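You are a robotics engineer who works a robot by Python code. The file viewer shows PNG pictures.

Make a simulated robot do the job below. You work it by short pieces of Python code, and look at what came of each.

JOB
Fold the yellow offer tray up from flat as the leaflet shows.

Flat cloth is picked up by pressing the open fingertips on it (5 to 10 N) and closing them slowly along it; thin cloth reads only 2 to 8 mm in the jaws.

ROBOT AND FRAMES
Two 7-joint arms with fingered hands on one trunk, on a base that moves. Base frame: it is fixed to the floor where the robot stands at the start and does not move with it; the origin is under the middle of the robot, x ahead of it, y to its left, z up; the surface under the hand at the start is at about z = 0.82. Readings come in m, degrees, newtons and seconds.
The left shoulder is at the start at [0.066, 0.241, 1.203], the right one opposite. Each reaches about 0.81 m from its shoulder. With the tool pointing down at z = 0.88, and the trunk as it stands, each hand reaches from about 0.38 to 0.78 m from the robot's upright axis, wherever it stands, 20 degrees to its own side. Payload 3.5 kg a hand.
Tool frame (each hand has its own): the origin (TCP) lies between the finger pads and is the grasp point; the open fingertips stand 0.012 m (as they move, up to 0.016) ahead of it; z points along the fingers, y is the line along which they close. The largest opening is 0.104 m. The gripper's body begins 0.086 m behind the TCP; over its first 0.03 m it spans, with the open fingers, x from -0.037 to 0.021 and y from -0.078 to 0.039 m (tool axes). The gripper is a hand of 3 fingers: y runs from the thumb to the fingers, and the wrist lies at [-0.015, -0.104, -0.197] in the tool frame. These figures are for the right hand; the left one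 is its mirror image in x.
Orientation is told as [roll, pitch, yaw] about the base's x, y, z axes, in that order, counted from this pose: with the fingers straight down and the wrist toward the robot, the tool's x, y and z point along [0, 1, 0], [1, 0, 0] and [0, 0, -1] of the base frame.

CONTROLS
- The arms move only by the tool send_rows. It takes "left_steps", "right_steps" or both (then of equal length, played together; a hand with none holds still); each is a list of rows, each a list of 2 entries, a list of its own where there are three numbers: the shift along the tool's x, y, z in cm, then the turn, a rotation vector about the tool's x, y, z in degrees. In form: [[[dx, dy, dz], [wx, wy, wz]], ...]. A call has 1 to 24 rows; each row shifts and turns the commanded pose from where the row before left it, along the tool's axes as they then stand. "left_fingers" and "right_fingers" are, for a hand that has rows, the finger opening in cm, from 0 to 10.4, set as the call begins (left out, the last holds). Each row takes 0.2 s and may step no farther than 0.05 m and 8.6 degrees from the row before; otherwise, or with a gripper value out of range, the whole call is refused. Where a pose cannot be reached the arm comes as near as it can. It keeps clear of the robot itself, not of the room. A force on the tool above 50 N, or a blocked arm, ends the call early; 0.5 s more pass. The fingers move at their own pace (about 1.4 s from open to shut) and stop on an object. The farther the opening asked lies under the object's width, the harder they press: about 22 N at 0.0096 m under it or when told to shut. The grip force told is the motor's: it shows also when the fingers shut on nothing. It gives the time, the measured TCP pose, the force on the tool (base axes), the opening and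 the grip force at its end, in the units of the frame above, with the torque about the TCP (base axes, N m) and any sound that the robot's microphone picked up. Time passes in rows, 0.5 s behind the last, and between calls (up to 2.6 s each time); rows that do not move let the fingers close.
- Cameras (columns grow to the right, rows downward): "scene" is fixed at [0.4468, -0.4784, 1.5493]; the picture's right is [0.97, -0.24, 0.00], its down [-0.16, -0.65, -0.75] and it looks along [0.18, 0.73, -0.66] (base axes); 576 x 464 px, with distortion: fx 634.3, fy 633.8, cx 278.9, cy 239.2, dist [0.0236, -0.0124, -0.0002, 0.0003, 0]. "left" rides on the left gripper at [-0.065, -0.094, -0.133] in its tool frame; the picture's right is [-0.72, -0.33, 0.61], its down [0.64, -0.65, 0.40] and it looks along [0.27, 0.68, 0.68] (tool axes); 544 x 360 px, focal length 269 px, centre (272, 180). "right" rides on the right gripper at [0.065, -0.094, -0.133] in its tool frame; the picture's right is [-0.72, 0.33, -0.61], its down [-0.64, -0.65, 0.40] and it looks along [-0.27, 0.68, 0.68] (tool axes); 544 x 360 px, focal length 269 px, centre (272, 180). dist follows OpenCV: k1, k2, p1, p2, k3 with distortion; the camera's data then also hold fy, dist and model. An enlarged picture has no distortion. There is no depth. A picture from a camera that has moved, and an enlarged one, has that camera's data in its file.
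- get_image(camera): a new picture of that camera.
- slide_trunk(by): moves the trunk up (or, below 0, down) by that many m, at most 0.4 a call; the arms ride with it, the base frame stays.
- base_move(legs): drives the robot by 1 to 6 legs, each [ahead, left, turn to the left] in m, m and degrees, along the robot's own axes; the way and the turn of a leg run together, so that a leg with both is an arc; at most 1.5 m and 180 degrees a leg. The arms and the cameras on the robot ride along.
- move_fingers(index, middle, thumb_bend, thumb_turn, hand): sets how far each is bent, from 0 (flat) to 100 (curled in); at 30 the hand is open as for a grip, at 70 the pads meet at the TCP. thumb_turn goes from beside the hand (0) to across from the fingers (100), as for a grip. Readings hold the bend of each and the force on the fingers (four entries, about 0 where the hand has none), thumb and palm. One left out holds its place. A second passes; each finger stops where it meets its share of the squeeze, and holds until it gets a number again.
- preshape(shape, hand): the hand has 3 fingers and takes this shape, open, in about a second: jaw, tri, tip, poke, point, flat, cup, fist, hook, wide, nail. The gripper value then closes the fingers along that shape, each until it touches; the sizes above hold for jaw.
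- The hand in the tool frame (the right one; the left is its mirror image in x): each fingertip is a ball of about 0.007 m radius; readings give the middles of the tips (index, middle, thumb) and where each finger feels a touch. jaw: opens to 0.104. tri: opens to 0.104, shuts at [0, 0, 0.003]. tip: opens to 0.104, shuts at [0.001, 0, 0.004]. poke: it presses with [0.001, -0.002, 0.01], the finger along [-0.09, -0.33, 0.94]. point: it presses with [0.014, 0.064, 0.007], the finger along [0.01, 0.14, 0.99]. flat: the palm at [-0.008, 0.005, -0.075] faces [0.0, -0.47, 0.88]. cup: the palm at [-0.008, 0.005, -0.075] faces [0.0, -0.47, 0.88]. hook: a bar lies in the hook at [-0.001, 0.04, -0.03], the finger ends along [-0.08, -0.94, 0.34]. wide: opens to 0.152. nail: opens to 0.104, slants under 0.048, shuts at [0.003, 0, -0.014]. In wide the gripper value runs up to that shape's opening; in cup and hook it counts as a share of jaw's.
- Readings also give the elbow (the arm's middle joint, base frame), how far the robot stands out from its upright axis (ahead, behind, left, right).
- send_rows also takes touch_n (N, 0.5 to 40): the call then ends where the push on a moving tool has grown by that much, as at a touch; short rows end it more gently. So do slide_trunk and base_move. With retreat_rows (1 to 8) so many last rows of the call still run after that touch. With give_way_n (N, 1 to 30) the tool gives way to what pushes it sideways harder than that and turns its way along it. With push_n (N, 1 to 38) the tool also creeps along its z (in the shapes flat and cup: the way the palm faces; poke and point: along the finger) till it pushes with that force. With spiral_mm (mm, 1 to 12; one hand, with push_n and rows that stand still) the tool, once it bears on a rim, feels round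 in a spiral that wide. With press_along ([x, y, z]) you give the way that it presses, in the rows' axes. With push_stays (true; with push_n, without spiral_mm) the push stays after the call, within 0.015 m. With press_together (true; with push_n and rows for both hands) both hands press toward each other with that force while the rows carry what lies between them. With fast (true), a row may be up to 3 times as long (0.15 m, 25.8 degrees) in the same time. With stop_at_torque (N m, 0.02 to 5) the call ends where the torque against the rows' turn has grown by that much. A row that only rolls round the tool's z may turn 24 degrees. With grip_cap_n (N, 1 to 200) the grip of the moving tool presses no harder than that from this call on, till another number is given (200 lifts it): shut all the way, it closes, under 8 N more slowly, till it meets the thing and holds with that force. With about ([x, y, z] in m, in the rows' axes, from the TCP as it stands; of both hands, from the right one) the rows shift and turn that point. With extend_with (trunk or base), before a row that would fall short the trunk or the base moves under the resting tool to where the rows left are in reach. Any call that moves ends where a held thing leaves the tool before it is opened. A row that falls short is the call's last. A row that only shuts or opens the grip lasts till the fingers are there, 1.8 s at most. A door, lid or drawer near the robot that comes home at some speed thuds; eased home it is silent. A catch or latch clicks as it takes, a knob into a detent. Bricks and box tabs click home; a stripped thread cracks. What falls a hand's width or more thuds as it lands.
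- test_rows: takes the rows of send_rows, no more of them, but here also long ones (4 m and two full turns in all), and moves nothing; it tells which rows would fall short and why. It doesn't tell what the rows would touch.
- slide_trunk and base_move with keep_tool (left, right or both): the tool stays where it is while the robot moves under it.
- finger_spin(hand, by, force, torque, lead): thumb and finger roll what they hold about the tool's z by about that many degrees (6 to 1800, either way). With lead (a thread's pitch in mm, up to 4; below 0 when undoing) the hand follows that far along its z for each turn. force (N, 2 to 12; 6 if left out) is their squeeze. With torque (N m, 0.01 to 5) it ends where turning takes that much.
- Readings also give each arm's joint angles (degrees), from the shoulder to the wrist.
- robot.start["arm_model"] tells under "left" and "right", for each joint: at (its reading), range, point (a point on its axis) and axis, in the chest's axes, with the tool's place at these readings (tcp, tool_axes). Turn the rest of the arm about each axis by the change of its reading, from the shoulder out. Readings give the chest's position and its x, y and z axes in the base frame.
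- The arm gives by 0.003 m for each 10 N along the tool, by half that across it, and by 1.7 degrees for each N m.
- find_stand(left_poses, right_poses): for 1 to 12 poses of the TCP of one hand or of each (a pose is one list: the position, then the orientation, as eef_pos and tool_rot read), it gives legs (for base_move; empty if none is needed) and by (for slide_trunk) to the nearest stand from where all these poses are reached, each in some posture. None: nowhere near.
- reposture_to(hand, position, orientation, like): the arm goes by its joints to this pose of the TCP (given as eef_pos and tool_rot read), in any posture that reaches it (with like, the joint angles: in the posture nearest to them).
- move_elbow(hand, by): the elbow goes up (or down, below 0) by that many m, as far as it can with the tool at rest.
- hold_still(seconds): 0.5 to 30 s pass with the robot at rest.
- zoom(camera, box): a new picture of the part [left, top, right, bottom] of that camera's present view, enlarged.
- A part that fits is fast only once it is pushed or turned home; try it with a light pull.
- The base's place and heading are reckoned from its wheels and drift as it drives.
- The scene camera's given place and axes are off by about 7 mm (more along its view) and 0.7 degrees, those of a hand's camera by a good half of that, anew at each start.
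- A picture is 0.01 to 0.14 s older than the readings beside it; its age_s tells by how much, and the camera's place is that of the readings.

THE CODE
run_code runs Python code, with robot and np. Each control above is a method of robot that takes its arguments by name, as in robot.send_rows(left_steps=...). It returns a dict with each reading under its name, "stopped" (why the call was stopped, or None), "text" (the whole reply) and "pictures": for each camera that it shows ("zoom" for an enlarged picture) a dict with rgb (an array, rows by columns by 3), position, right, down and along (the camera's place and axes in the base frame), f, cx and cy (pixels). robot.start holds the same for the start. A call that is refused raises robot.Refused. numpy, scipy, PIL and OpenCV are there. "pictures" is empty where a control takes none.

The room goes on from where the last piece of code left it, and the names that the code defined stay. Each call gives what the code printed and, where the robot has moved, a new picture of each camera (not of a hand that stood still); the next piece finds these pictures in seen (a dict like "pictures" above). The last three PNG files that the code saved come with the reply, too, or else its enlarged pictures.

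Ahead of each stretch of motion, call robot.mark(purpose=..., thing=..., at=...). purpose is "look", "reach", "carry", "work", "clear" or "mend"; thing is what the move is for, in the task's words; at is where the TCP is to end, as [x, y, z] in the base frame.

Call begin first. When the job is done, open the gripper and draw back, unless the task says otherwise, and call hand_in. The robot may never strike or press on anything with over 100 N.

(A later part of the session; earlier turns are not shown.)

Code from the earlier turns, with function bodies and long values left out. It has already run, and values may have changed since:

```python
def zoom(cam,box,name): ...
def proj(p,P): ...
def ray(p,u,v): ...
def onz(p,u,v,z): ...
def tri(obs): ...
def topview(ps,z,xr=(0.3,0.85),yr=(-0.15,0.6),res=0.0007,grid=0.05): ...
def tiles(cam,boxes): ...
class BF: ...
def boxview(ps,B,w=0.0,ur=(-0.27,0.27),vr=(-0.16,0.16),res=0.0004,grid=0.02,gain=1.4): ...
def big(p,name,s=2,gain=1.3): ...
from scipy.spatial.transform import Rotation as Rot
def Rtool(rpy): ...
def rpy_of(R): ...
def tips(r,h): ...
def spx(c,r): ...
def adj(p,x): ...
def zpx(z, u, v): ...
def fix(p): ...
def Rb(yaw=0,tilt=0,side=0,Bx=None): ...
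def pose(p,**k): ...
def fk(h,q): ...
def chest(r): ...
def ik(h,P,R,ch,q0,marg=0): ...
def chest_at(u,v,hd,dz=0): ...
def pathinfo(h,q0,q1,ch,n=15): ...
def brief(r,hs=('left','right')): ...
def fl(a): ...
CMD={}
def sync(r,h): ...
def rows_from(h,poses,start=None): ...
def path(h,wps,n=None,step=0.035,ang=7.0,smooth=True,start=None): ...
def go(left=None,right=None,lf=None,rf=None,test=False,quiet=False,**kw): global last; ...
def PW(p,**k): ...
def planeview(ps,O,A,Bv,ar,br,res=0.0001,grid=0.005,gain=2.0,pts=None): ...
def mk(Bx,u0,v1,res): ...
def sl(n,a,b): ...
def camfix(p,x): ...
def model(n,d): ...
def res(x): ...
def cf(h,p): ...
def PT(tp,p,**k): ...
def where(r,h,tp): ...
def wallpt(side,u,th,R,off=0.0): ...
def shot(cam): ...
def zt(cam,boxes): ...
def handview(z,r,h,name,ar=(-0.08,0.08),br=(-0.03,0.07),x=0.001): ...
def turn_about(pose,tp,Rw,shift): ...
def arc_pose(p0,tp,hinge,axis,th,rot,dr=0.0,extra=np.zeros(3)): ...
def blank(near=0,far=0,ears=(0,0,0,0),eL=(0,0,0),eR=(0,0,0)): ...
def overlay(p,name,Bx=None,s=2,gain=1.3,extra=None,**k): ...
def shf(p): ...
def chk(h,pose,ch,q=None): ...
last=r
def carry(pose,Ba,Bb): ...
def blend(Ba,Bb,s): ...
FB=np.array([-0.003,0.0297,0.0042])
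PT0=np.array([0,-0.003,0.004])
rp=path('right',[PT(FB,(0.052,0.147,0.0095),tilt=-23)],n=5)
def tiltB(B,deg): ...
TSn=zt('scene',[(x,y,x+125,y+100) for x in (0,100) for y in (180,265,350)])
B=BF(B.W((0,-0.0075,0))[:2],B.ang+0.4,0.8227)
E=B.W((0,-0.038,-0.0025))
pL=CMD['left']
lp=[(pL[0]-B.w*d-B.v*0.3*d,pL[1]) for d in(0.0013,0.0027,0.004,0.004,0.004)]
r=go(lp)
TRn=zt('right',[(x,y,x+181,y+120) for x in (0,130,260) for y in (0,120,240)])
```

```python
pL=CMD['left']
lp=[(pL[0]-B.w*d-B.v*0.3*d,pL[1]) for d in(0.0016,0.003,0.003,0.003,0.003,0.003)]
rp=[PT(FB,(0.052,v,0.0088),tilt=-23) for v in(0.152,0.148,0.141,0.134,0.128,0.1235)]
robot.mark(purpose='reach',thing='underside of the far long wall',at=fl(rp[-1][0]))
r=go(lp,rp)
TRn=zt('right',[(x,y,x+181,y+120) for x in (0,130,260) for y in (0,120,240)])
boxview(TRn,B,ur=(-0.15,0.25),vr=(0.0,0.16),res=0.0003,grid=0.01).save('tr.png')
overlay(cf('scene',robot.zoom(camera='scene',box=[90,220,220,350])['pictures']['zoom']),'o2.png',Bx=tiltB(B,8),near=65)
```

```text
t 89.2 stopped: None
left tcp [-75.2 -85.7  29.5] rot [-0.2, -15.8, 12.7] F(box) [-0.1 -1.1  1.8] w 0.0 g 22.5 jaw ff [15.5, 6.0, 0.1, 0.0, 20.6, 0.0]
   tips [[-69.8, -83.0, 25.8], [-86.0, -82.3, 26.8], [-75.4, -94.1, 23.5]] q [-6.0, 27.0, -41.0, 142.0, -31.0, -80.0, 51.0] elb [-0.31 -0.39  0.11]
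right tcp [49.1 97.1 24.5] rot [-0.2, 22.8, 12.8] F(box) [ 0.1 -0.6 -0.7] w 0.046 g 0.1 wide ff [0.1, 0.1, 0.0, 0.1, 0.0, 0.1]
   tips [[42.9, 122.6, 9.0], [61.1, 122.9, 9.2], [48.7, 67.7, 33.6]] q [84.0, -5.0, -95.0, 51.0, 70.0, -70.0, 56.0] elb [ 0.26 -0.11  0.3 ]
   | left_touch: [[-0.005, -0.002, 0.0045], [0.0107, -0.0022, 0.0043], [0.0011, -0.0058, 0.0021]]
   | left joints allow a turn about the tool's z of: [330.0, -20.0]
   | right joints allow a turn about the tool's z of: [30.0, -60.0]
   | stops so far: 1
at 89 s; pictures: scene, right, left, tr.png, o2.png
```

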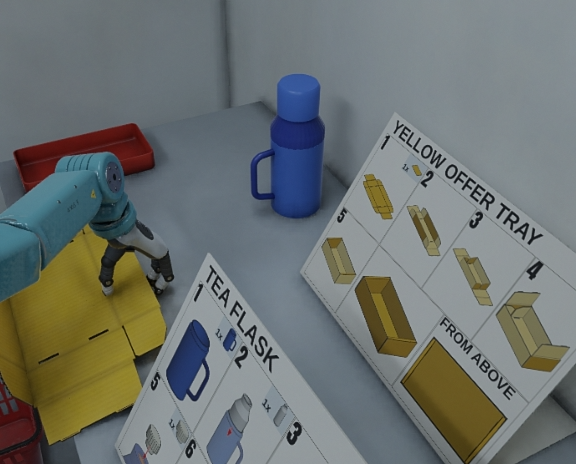

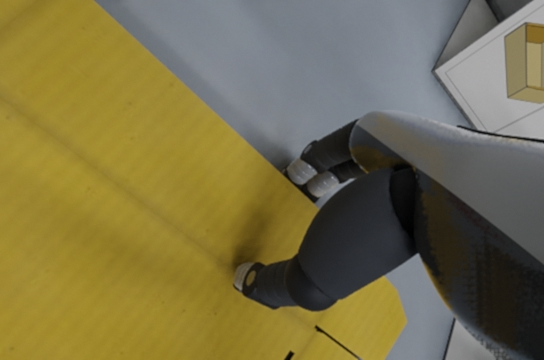

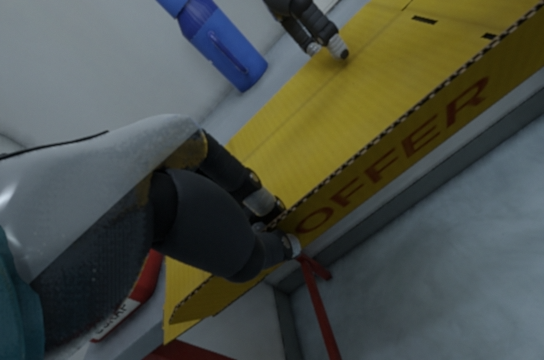

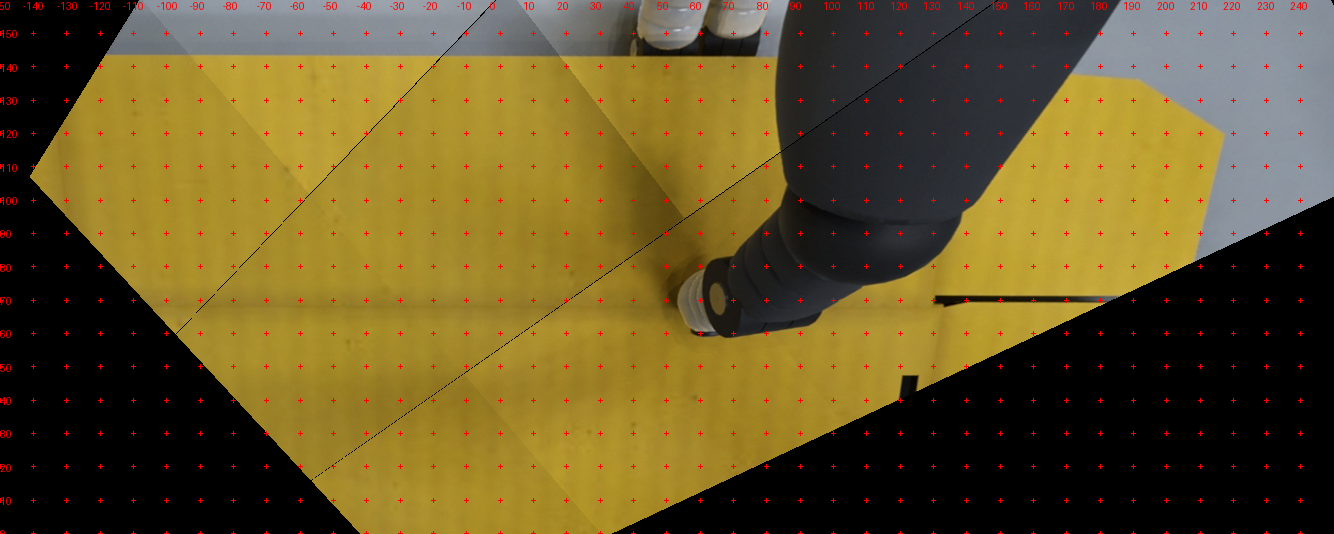

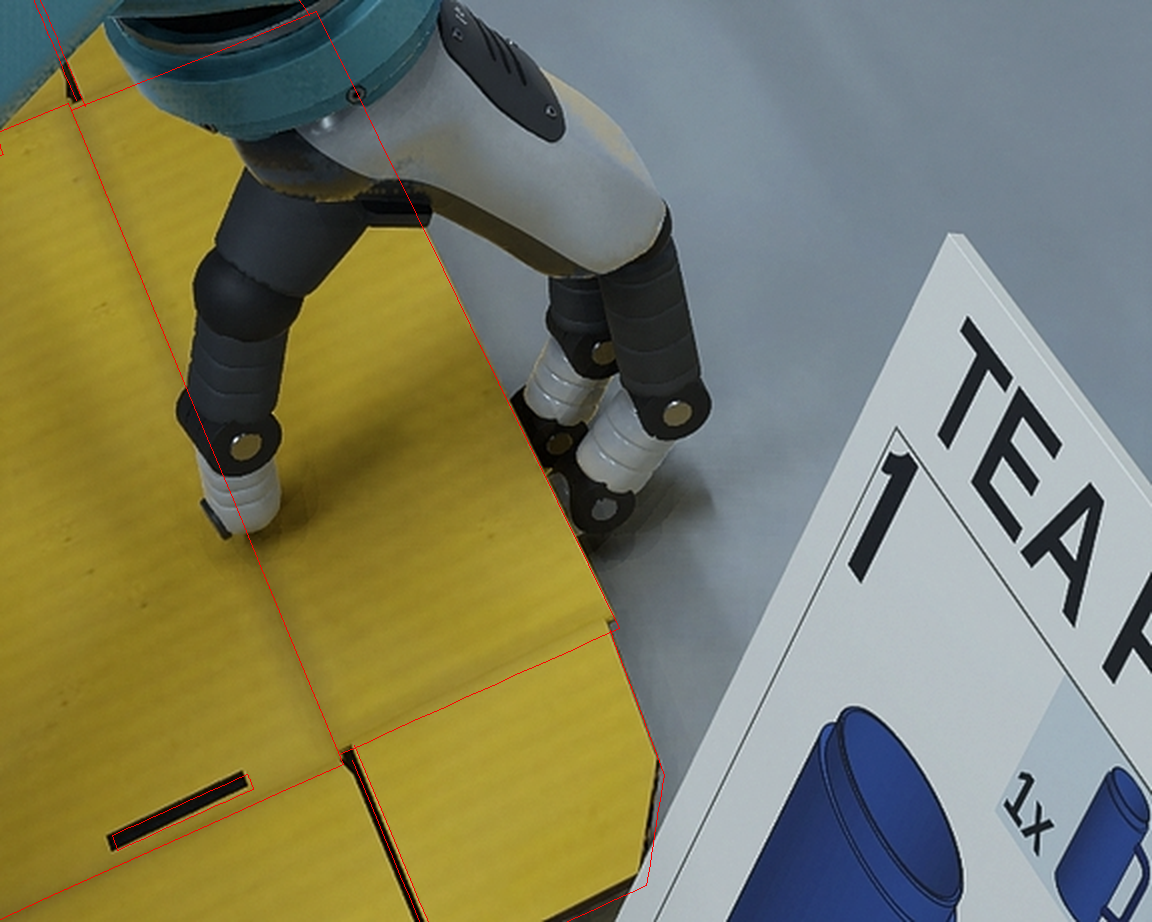

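```python
pL=CMD['left']
robot.mark(purpose='reach',thing='tray floor, to hold it',at=fl(B.W((-0.055,0.006,0.03))))
lp=[(pL[0]+B.w*d+B.v*0.5*d,pL[1]) for d in(0.001,0.002)]
r=go(lp,quiet=True)
pL=CMD['left']; up=-pL[1][:,2]
lp=[pL]*3+path('left',[(pL[0]+up*0.036,Rb(tilt=13,yaw=-3)),PW((-0.068,-0.055,0.078),yaw=-40,tilt=6),PW((-0.058,-0.005,0.05),yaw=-82),PW((-0.055,0.006,0.030),yaw=-97)],step=0.02)
print(len(lp)); go(lp,test=True)
r=go(lp,lf=4.0)
TRn=zt('right',[(x,y,x+181,y+120) for x in (0,130,260) for y in (0,120,240)])
boxview(TRn,B,ur=(-0.15,0.25),vr=(0.0,0.16),res=0.0003,grid=0.01).save('tr.png')
overlay(shot('left'),'o1.png',Bx=tiltB(B,7),near=63)
```

```text
19
left hand would fall short: row 4, 5, 6, 7 (row 4: joint 4 at its end (1 is at the shoulder); short by 0.015 m and 1.0 degrees; another posture of the arm reaches the last pose; with extend_with the robot looks for a place from which the rows are in reach)
left fingertips at the last pose, as now bent (base frame): [[0.274, 0.333, 0.848], [0.29, 0.334, 0.849], [0.278, 0.345, 0.849]]
t 92.1 stopped: None
left tcp [-73.8 -88.5  38.8] rot [0.0, -15.1, 12.2] F(box) [ 0.1 -0.1  0.3] w 0.04 g 0.1 jaw ff [0.1, 0.0, 0.0, 0.0, 0.0, 0.1]
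   tips [[-67.7, -61.4, 42.2], [-84.9, -61.0, 41.9], [-74.7, -115.6, 29.0]] q [-5.0, 27.0, -41.0, 144.0, -29.0, -83.0, 49.0] elb [-0.31 -0.39  0.1 ]
right tcp [49.3 97.4 24.6] rot [-0.1, 22.9, 12.8] F(box) [ 0.2 -0.   0. ] w 0.0457 g 0.0 wide ff [0.2, 0.0, 0.0, 0.0, 0.1, 0.1]
   tips [[43.1, 122.9, 9.1], [61.3, 123.3, 9.2], [48.8, 68.1, 33.7]] q [84.0, -5.0, -95.0, 51.0, 70.0, -70.0, 56.0] elb [ 0.27 -0.11  0.31]
   | left hand out of reach, approached as far as the arm can: row 4 (row 4: joint 4 at its end (1 is at the shoulder); short by 0.016 m and 1.0 degrees)
   | left joints allow a turn about the tool's z of: [0.0, -20.0]
   | stops so far: 1
at 92 s; pictures: scene, left, tr.png, o1.png
```

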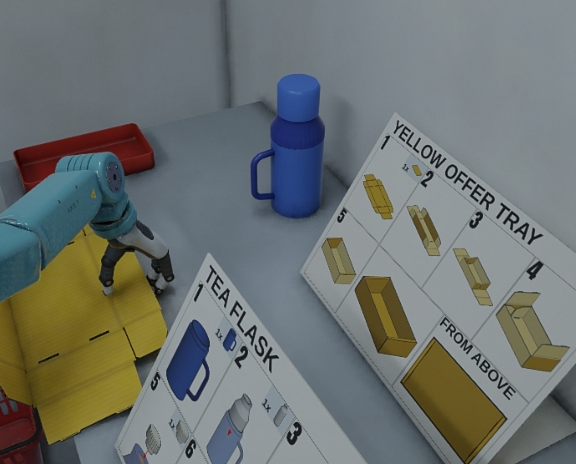

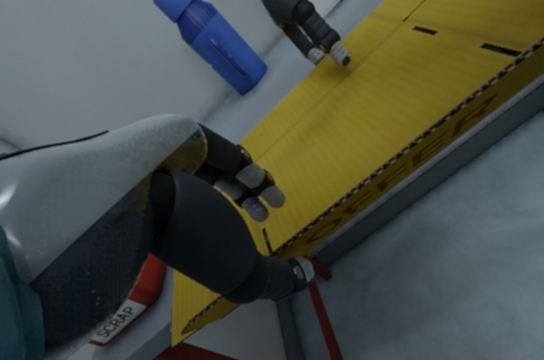

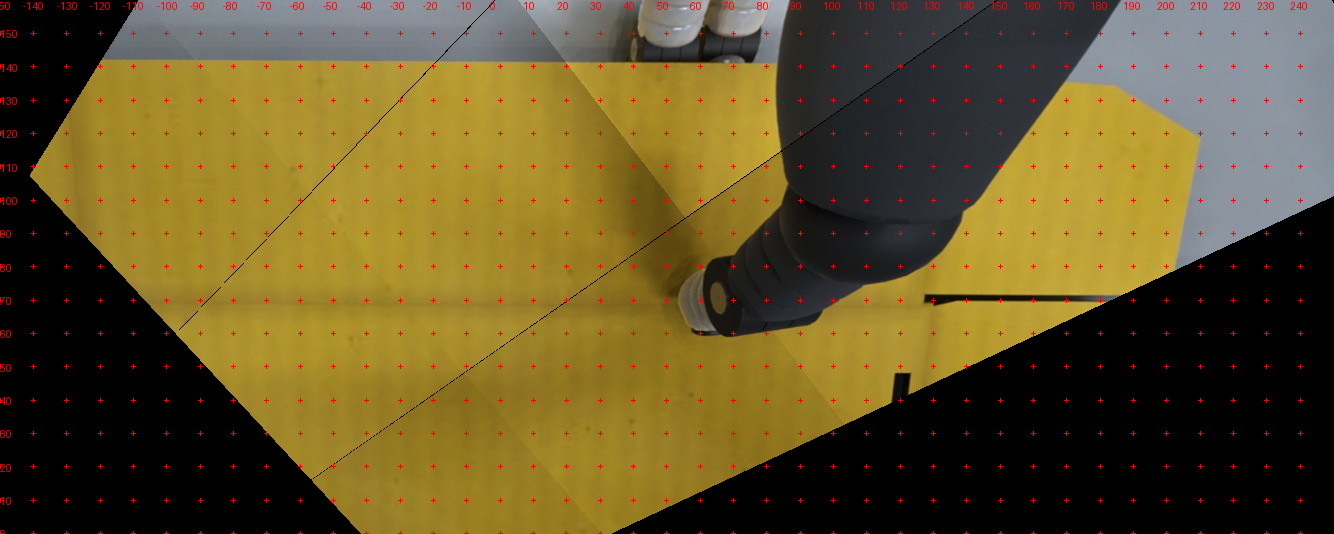

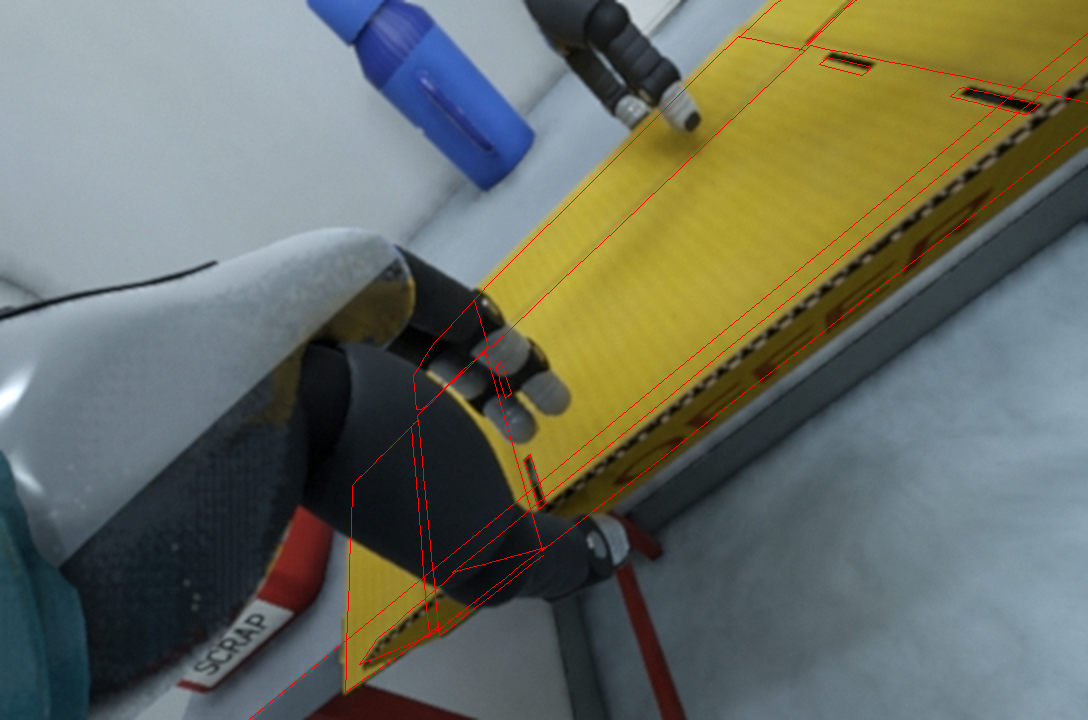

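```python
def ok(left=None,right=None):
    a={}; n=max(len(left or []),len(right or []))
    for h,ps in(('left',left),('right',right)):
        if ps: a[h+'_steps']=rows_from(h,list(ps)+[ps[-1]]*(n-len(ps)))
    t=robot.test_rows(**a)['text']; good=t.startswith('every row')
    if not good: print(t)
    return good
sync(last,'left')
lp=[PW((-0.072,-0.085,0.039),tilt=12)]+path('left',[PW((-0.066,-0.080,0.050),tilt=4),PW((-0.058,-0.075,0.066),tilt=-2),PW((-0.056,-0.045,0.072),yaw=-28,tilt=-3),PW((-0.058,-0.008,0.058),yaw=-72),PW((-0.058,0.006,0.038),yaw=-97)],step=0.02,start=PW((-0.072,-0.085,0.039),tilt=12))
print(len(lp),ok(lp))
for P,R in lp:
    t=B.B(P+R@np.array([0,-0.048,0.002])); f=B.B(P+R@np.array([0.011,0.047,0.004])); print(np.round(t*1000),np.round(f*1000))
```

```text
17 True
[ -72. -132.   27.] [-83. -38.  45.]
[ -67. -128.   42.] [-78. -34.  48.]
[ -58. -124.   65.] [-69. -29.  60.]
[ -62. -116.   68.] [-63. -20.  63.]
[ -67. -107.   71.] [-56. -12.  65.]
[-73. -98.  72.] [-50.  -5.  65.]
[-78. -88.  72.] [-44.   1.  66.]
[-83. -79.  72.] [-39.   6.  65.]
[-88. -69.  70.] [-34.  10.  65.]
[-93. -58.  68.] [-29.  13.  63.]
[-97. -48.  65.] [-25.  15.  61.]
[-100.  -37.   61.] [-21.  17.  58.]
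[-103.  -27.   58.] [-18.  17.  55.]
[-105.  -17.   54.] [-15.  17.  52.]
[-106.   -7.   49.] [-13.  15.  47.]
[-106.    3.   43.] [-11.  14.  41.]
[-106.   12.   36.] [-10.  11.  34.]
at 92 s; pictures: scene
```

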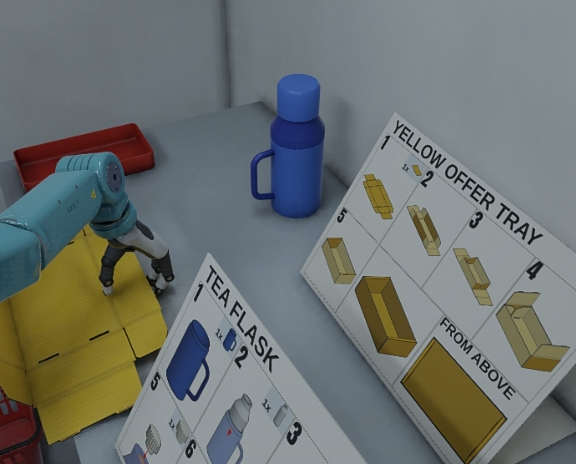

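```python
lp=[lp[0]]*2+lp
r=go(lp,lf=8.0); sync(r,'left')
overlay(shot('left'),'o1.png',Bx=tiltB(B,7),near=58)
overlay(cf('scene',robot.zoom(camera='scene',box=[0,200,240,440])['pictures']['zoom']),'o2.png',Bx=tiltB(B,7),near=58)
```

```text
t 96.3 stopped: None
left tcp [-59.2   6.4  38.7] rot [0.0, -0.3, -84.3] F(box) [ 0.2 -0.1  0. ] w 0.0801 g 0.1 jaw ff [0.0, 0.1, 0.0, 0.0, 0.0, 0.1]
   tips [[-13.3, -5.5, 35.2], [-11.5, 11.7, 35.0], [-107.2, 12.3, 35.0]] q [37.0, 29.0, -29.0, 98.0, 72.0, -90.0, -55.0] elb [-0.31 -0.19  0.16]
right tcp [49.  97.5 24.3] rot [-0.2, 22.8, 12.8] F(box) [-0.1 -0.4 -0.9] w 0.0457 g 0.0 wide ff [0.1, 0.0, 0.1, 0.1, 0.1, 0.0]
   tips [[42.8, 123.0, 8.8], [61.0, 123.4, 9.0], [48.6, 68.1, 33.4]] q [83.0, -5.0, -95.0, 51.0, 70.0, -70.0, 56.0] elb [ 0.26 -0.11  0.31]
   | left joints allow a turn about the tool's z of: [70.0, -140.0]
   | stops so far: 1
at 96 s; pictures: scene, left, o1.png, o2.png
```

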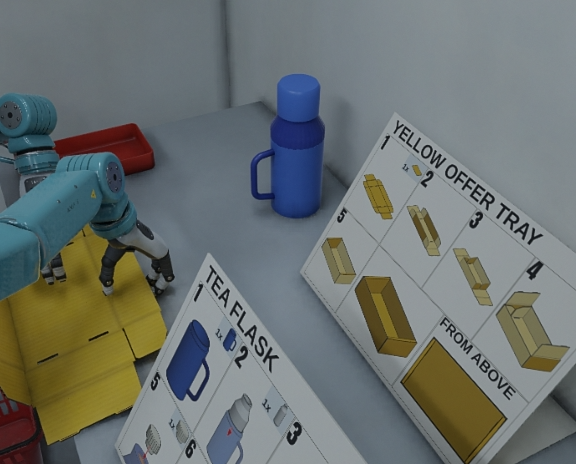

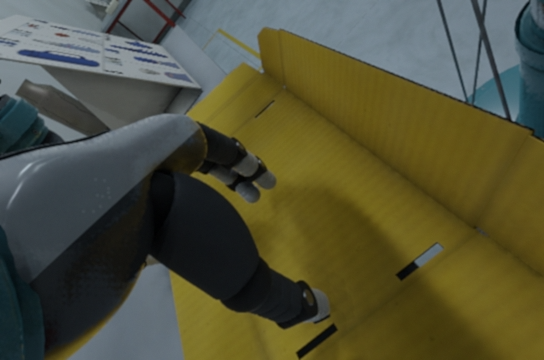

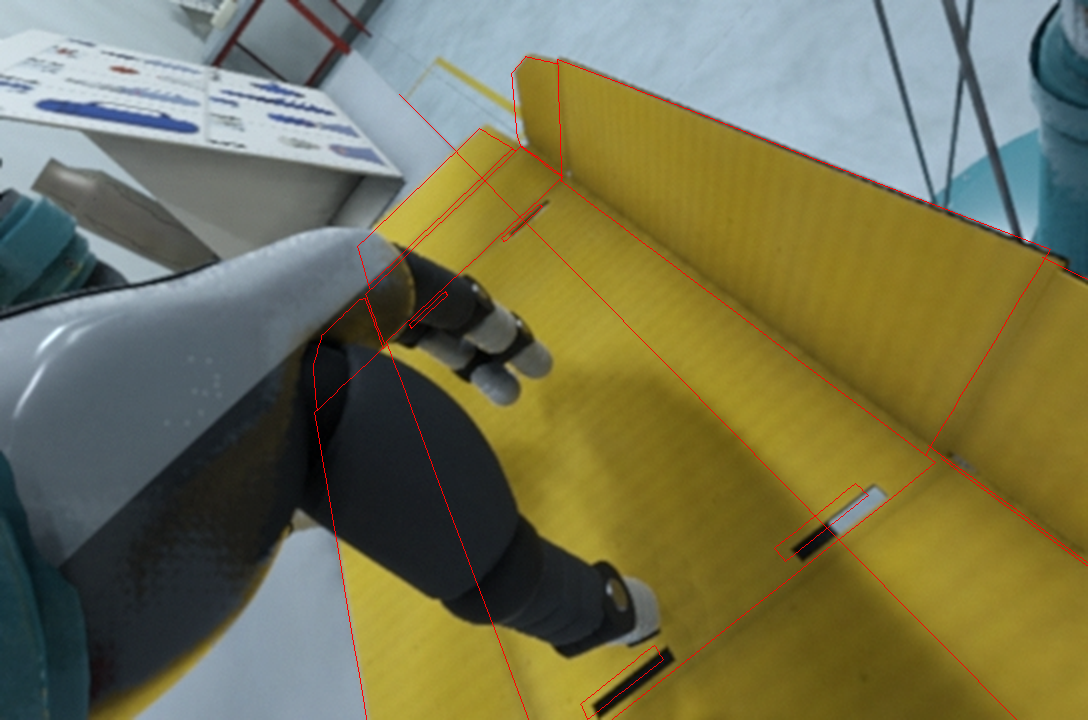

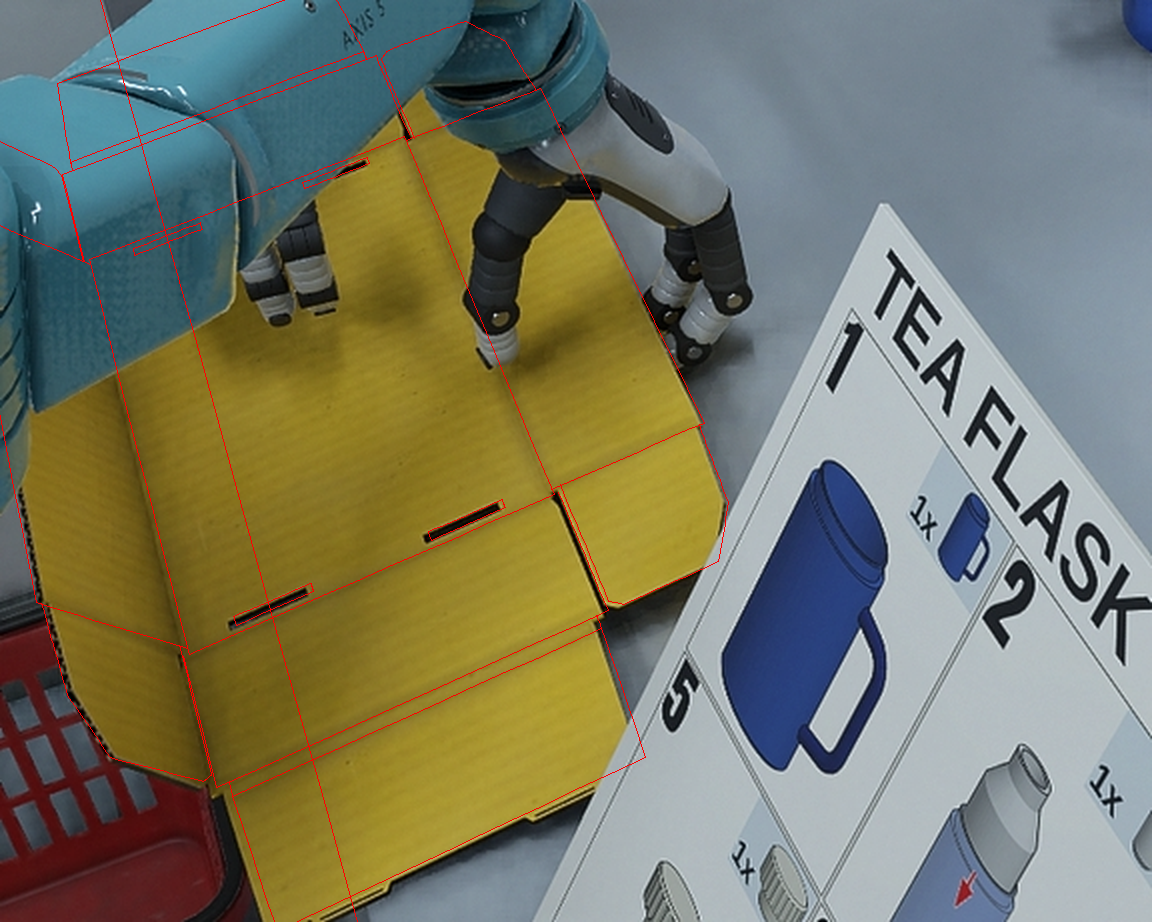

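```python
robot.mark(purpose='work',thing='hold the tray floor down',at=fl(B.W((-0.058,0.007,0.012))))
lp=path('left',[PW((-0.058,0.007,0.021),yaw=-97)],n=4)
r=go(lp,lf=5.5,quiet=True)
r=go([CMD['left']]*6,push_n=32,push_stays=True); print(r['right_fingertips'])
overlay(shot('left'),'o1.png',near=58,far=18)
overlay(cf('scene',robot.zoom(camera='scene',box=[0,200,240,440])['pictures']['zoom']),'o2.png',near=58,far=18)
```

```text
t 99.2 stopped: None
left tcp [-54.6   8.8  11.6] rot [0.5, -0.1, -83.9] F(box) [-1.1 -2.  32.2] w 0.0553 g 0.1 jaw ff [7.5, 3.7, 0.1, 0.1, 21.4, 0.1]
   tips [[-21.6, -1.6, 7.8], [-19.1, 15.5, 8.5], [-90.4, 11.4, 8.3]] q [36.0, 28.0, -30.0, 95.0, 70.0, -86.0, -58.0] elb [-0.3  -0.2   0.15]
right tcp [49.4 95.8 23.5] rot [-0.2, 23.0, 12.8] F(box) [-0.7  1.9 -4.6] w 0.047 g 0.1 wide ff [5.3, 0.0, 0.1, 0.1, 0.1, 0.1]
   tips [[43.5, 122.9, 8.2], [61.4, 121.6, 8.1], [49.0, 66.4, 32.7]] q [83.0, -6.0, -95.0, 50.0, 70.0, -70.0, 56.0] elb [ 0.26 -0.11  0.31]
   | left_mean force: [-1.76, 0.32, 20.33]
   | left_touch: [[-0.0109, 0.0363, 0.0115], [0.0069, 0.033, 0.0122], [-0.0045, -0.0398, 0.0113]]
   | right_mean force: [1.09, 0.66, -4.03]
   | right_touch: [[0.0069, 0.0311, -0.0066], -, -]
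   | left joints allow a turn about the tool's z of: [80.0, -130.0]
   | stops so far: 1
[[0.006, 0.0309, 0.0035], [-0.0119, 0.0298, 0.0041], [0.0004, -0.0306, 0.003]]
at 99 s; pictures: scene, left, o1.png, o2.png
```

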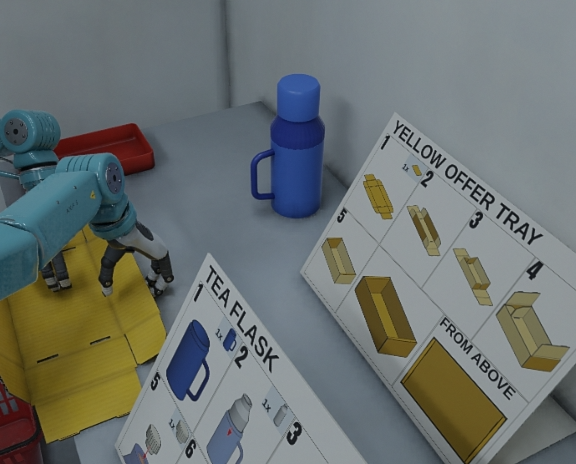

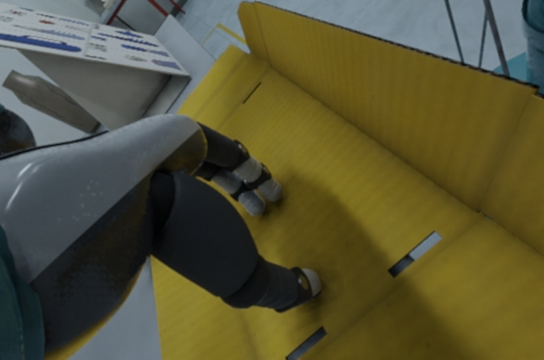

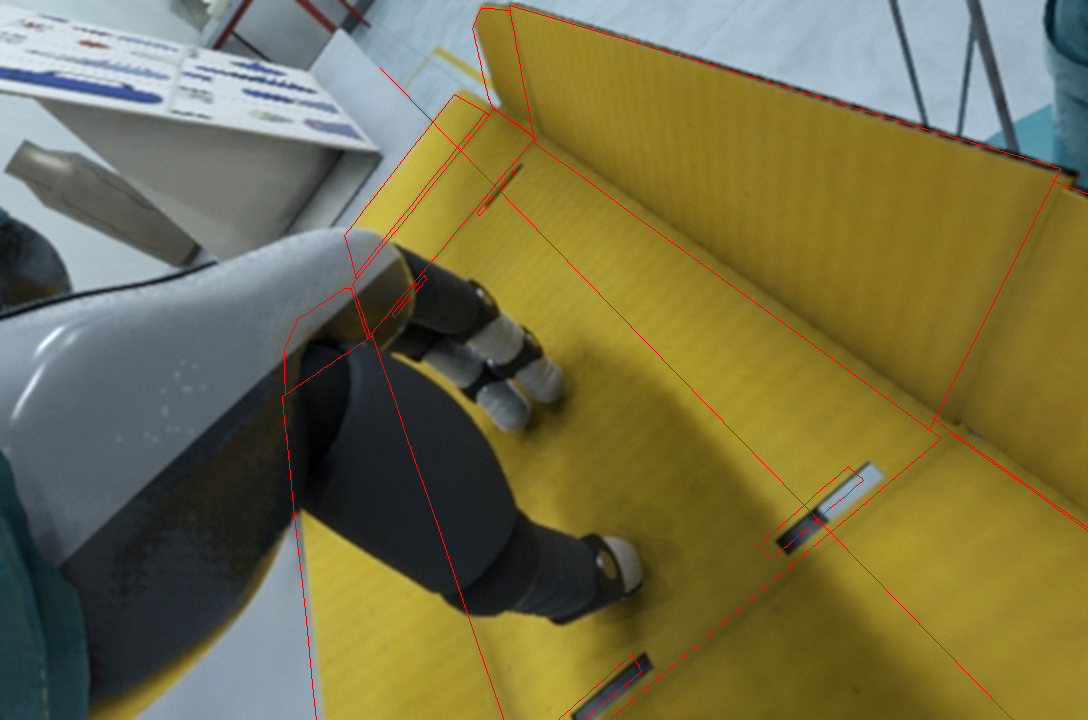

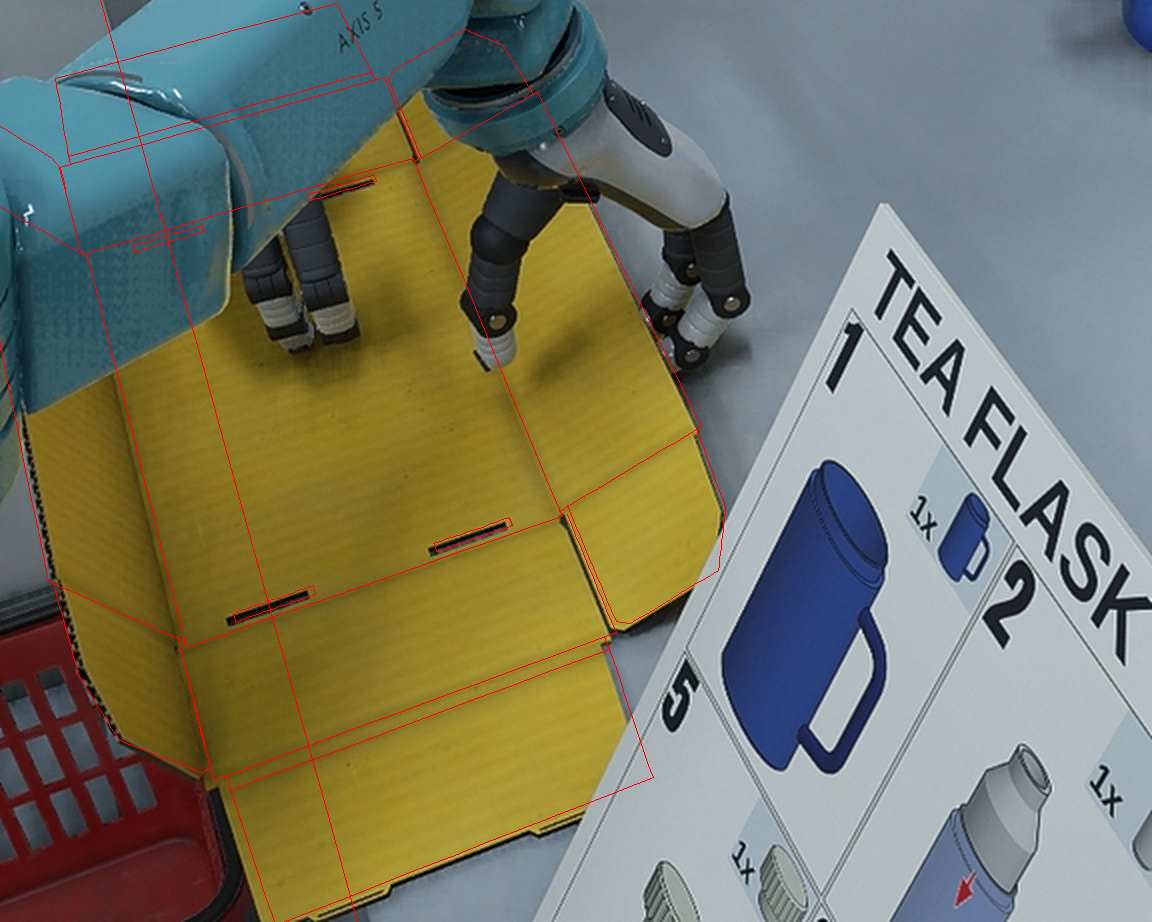

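```python
B=BF(B.W((-0.002,-0.0035,0))[:2],B.ang,0.8227)
robot.mark(purpose='work',thing='fold up the far long wall',at=fl(PT(FB,wallpt(1,0.056,121,0.054,0.009),tilt=-10)[0]))
FB=np.array([-0.003,0.0297,0.0042])
rp=[PT(FB,wallpt(1,0.056,th,rho,o),tilt=tl) for th,rho,o,tl in((24,.054,.009,-23),(33,.053,.009,-22),(44,.052,.009,-21),(56,.052,.0085,-20),(69,.052,.008,-18),(82,.052,.008,-16),(94,.053,.008,-14),(105,.054,.008,-12),(114,.054,.008,-11),(120,.054,.008,-10))]; rp+=[rp[-1]]*2
if ok(right=rp): r=go(right=rp); print(where(r,'right',FB),r['right_fingertips'])
overlay(shot('right'),'o1.png',near=58,far=120)
overlay(cf('scene',robot.zoom(camera='scene',box=[0,200,240,440])['pictures']['zoom']),'o2.png',near=58,far=120)
```

```text
t 102.2 stopped: None
left tcp [-53.8  11.3  11.9] rot [0.7, -0.1, -83.7] F(box) [-1.6 -3.4 30.9] w 0.0557 g 0.0 jaw ff [4.9, 9.4, 0.0, 0.0, 16.8, 0.1]
   tips [[-19.8, 1.6, 8.2], [-17.2, 18.5, 7.6], [-90.4, 15.3, 8.6]] q [35.0, 28.0, -30.0, 96.0, 70.0, -86.0, -58.0] elb [-0.3  -0.19  0.15]
right tcp [51.7 22.6 61.5] rot [0.1, 9.2, 12.7] F(box) [ 0.3  3.3 -0.7] w 0.0462 g 0.0 wide ff [2.2, 1.5, 0.0, 0.0, 0.0, 0.1]
   tips [[47.4, 50.8, 54.4], [63.7, 51.3, 52.7], [51.1, -8.1, 63.4]] q [88.0, 8.0, -100.0, 95.0, 51.0, -78.0, 90.0] elb [ 0.33 -0.1   0.33]
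   | left_mean force: [-3.62, 1.17, 31.21]
   | left_touch: [[-0.01, 0.0371, 0.0119], [0.0063, 0.0336, 0.0118], [-0.0046, -0.0398, 0.0112]]
   | right_mean force: [3.98, 0.59, -0.25]
   | right_touch: [[0.0065, 0.0231, 0.0068], [-0.0126, 0.025, 0.0085], -]
   | right joints allow a turn about the tool's z of: [80.0, -130.0]
   | stops so far: 1
[54.8 51.2 52.6] [[0.0044, 0.029, 0.0025], [-0.0119, 0.0298, 0.0041], [0.0004, -0.0306, 0.003]]
at 102 s; pictures: scene, right, o1.png, o2.png
```

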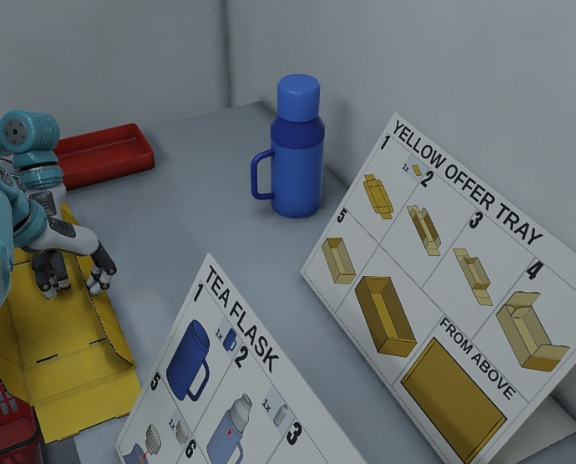

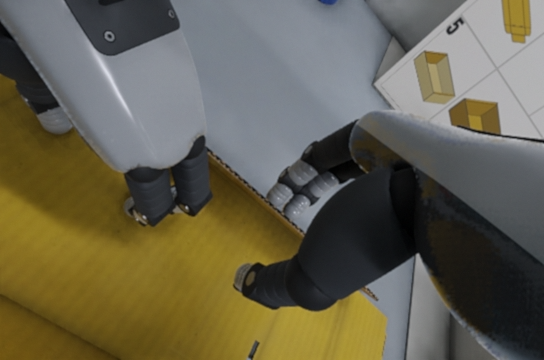

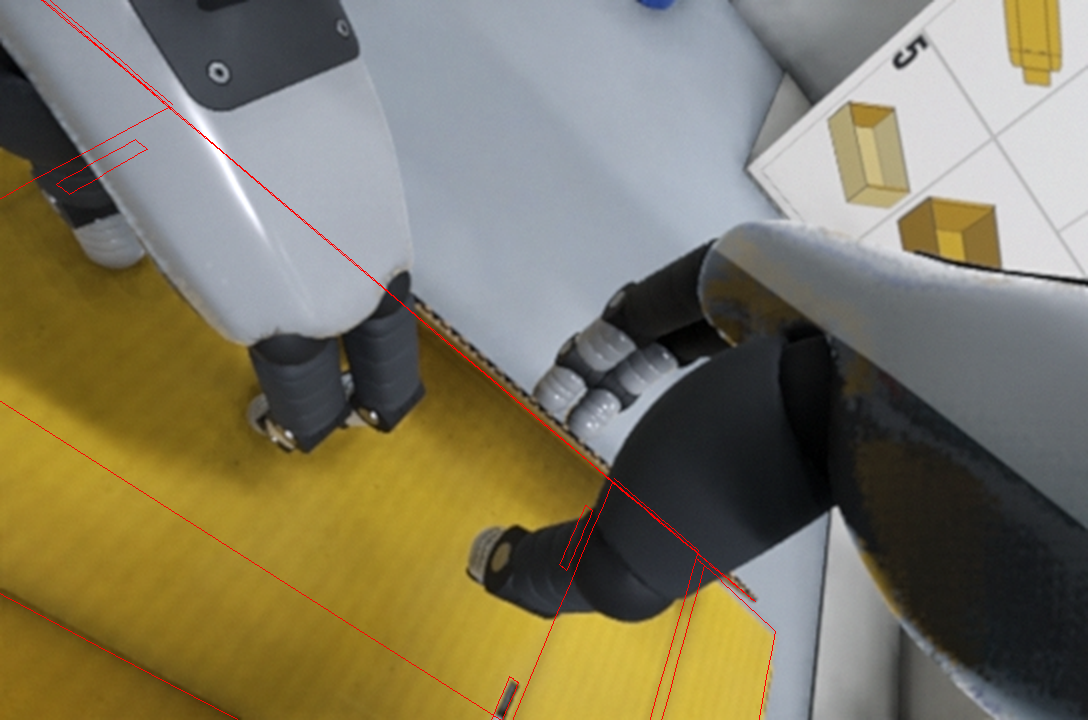

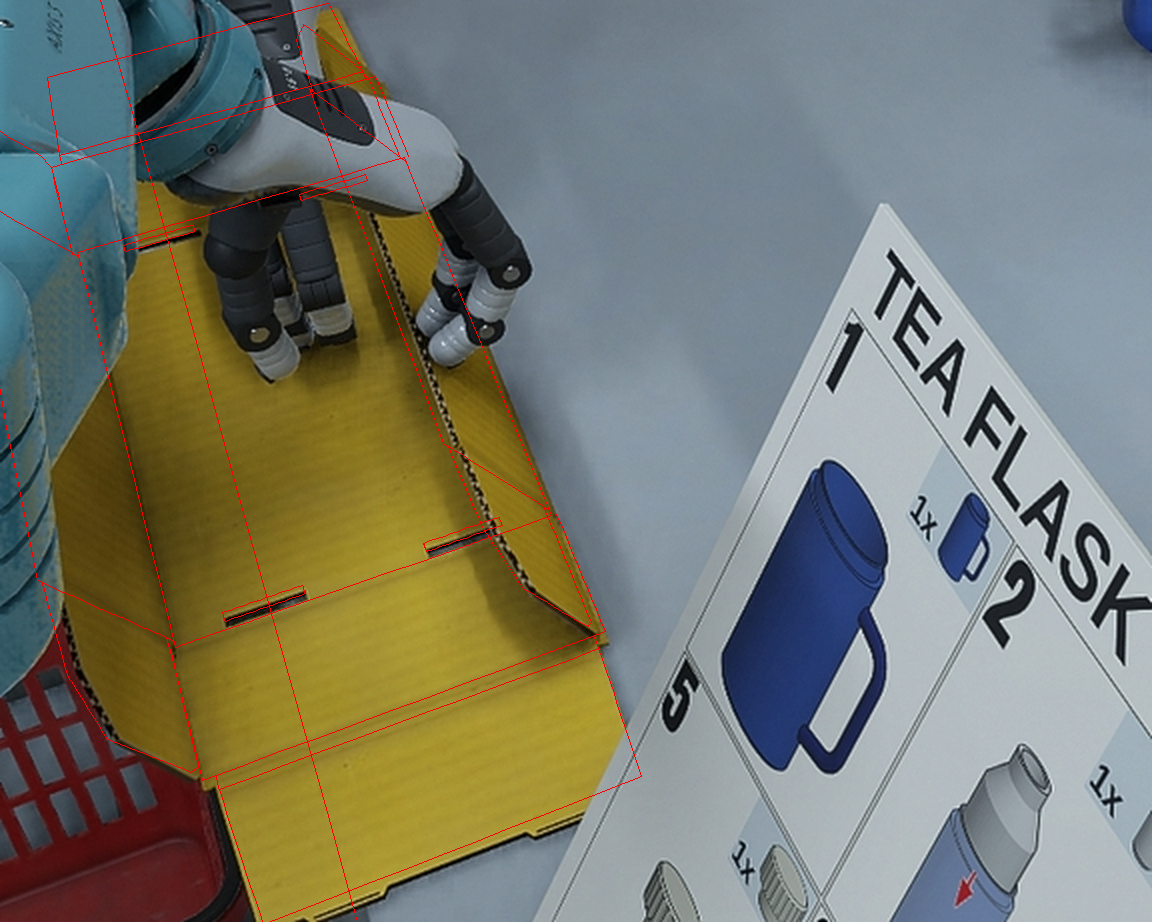

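```python
robot.mark(purpose='work',thing='overbend both long walls so they stay upright',at=fl(B.W((0.056,-0.03,0.036))))
rp=[PW((0.056,v,w),tilt=-10) for v,w in((0.022,0.060),(0.021,0.058),(0.015,0.056),(0.008,0.054),(0.0,0.052),(-0.007,0.051),(-0.012,0.050))]
if ok(right=rp): r=go(right=rp,rf=15.2); print(r['right_fingertips'])
overlay(shot('right'),'o1.png',near=58,far=100)
overlay(cf('scene',robot.zoom(camera='scene',box=[0,200,240,440])['pictures']['zoom']),'o2.png',near=58,far=100)
```

```text
t 104.1 stopped: None
left tcp [-53.9  11.7  12.1] rot [0.6, -0.5, -83.8] F(box) [-3.1 -1.1 31.1] w 0.0547 g 0.0 jaw ff [11.1, 7.3, 0.1, 0.0, 12.4, 0.1]
   tips [[-20.9, 1.9, 8.2], [-17.3, 18.8, 8.0], [-90.5, 15.8, 8.6]] q [35.0, 28.0, -30.0, 96.0, 70.0, -86.0, -58.0] elb [-0.3  -0.19  0.15]
right tcp [ 54.5 -11.7  50.4] rot [0.2, 9.4, 12.8] F(box) [-0.   2.7  0.8] w 0.1519 g 0.1 wide ff [1.6, 0.9, 0.0, 0.1, 0.0, 0.0]
   tips [[48.3, 74.1, 52.2], [65.7, 73.4, 51.5], [54.9, -91.7, 78.6]] q [87.0, 10.0, -102.0, 103.0, 49.0, -80.0, 96.0] elb [ 0.34 -0.11  0.32]
   | left_touch: [[-0.0103, 0.0368, 0.0122], [0.0069, 0.0334, 0.0124], [-0.0032, -0.0407, 0.0109]]
   | right_touch: [[0.0067, 0.0759, -0.0221], [-0.0108, 0.0781, -0.013], -]
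   | right joints allow a turn about the tool's z of: [100.0, -150.0]
   | stops so far: 1
[[0.0064, 0.0844, -0.0158], [-0.011, 0.0838, -0.015], [-0.0006, -0.0835, -0.0148]]
at 104 s; pictures: scene, right, o1.png, o2.png
```

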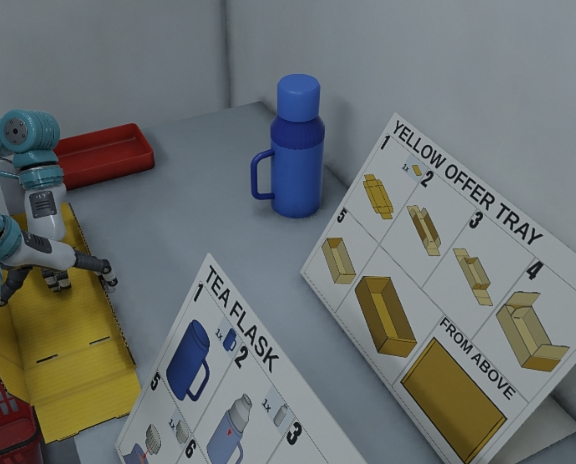

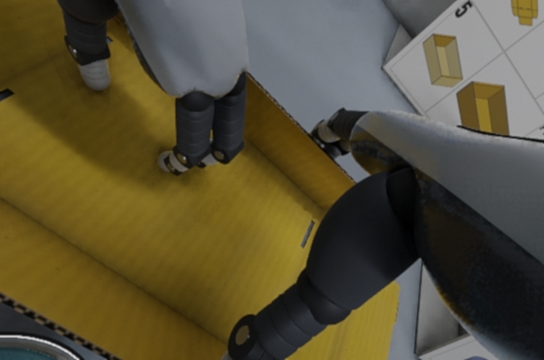

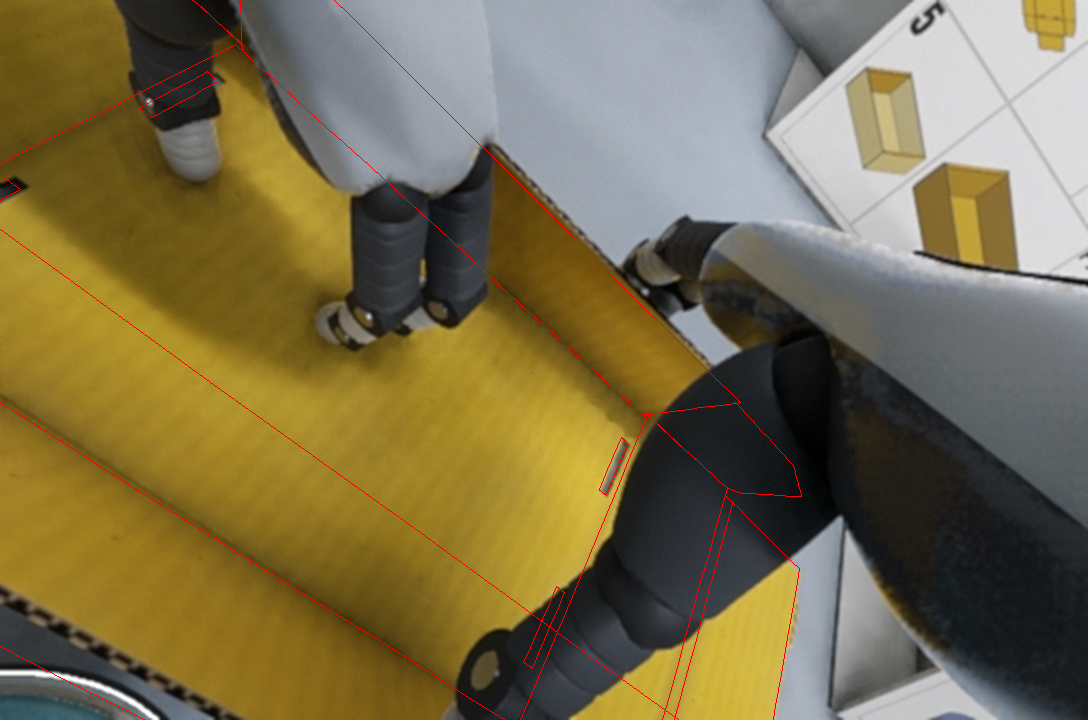

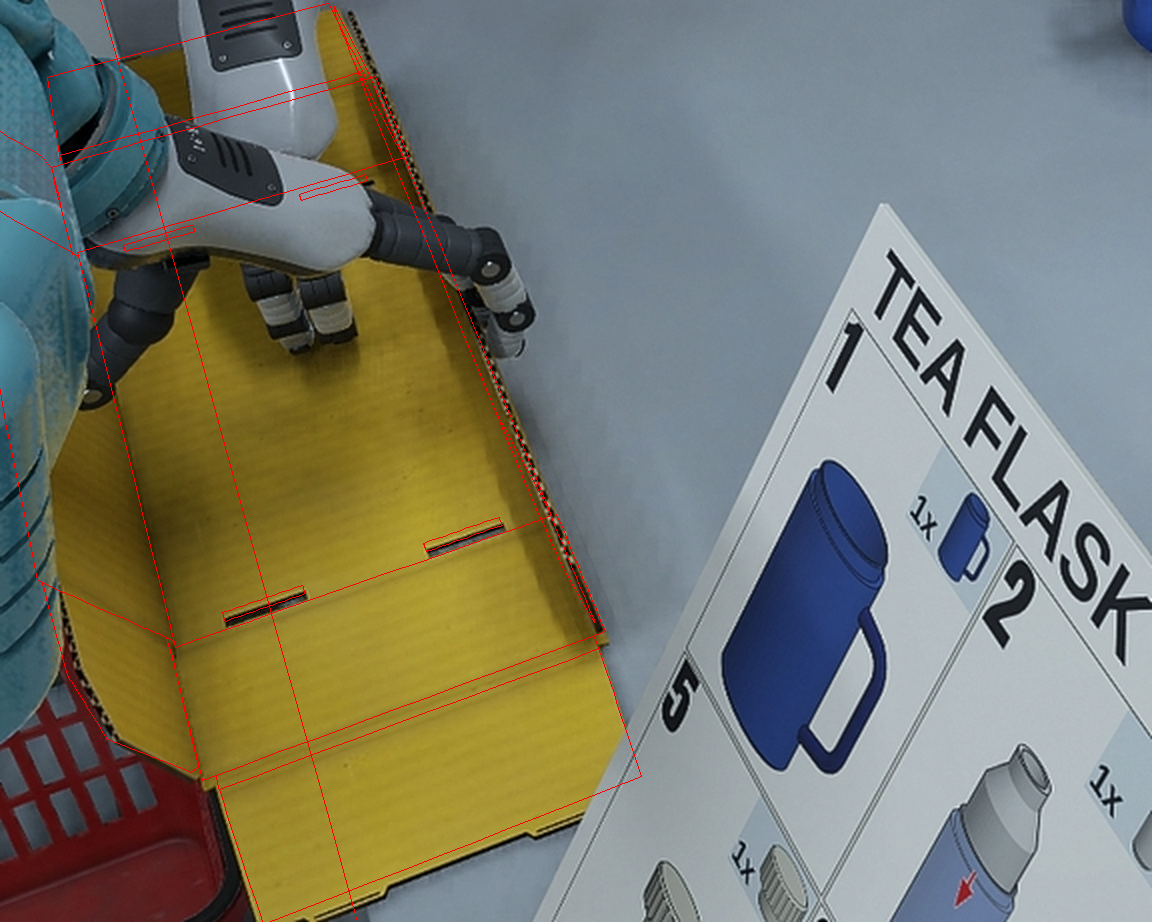

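```python
rp=[PW((0.056,v,w),tilt=tl) for v,w,tl in((-0.022,0.048,-8),(-0.0285,0.045,-6),(-0.029,0.040,-2),(-0.029,0.0345,2.5))]
if ok(right=rp): r=go(right=rp,quiet=True); print(np.round(B.B(tips(r,'right'))*1000,1),r['right_finger forces'],r.get('right_touch'))
pA=cf('scene',robot.zoom(camera='scene',box=[0,200,240,440])['pictures']['zoom']); pB=shot('left')
overlay(pB,'o1.png',near=60,far=118); overlay(shot('right'),'o2.png',near=60,far=118)
```

```text
[[  49.3   48.6   54.6]
 [  67.3   49.7   54.2]
 [  54.8 -117.    51.4]] [1.8, 1.5, 0.0, 0.1, 11.1, 0.0] [[0.0061, 0.0771, -0.0129], [-0.0109, 0.0774, -0.0109], [-0.0007, -0.0737, -0.0158]]
at 106 s; pictures: scene, right, o1.png, o2.png
```

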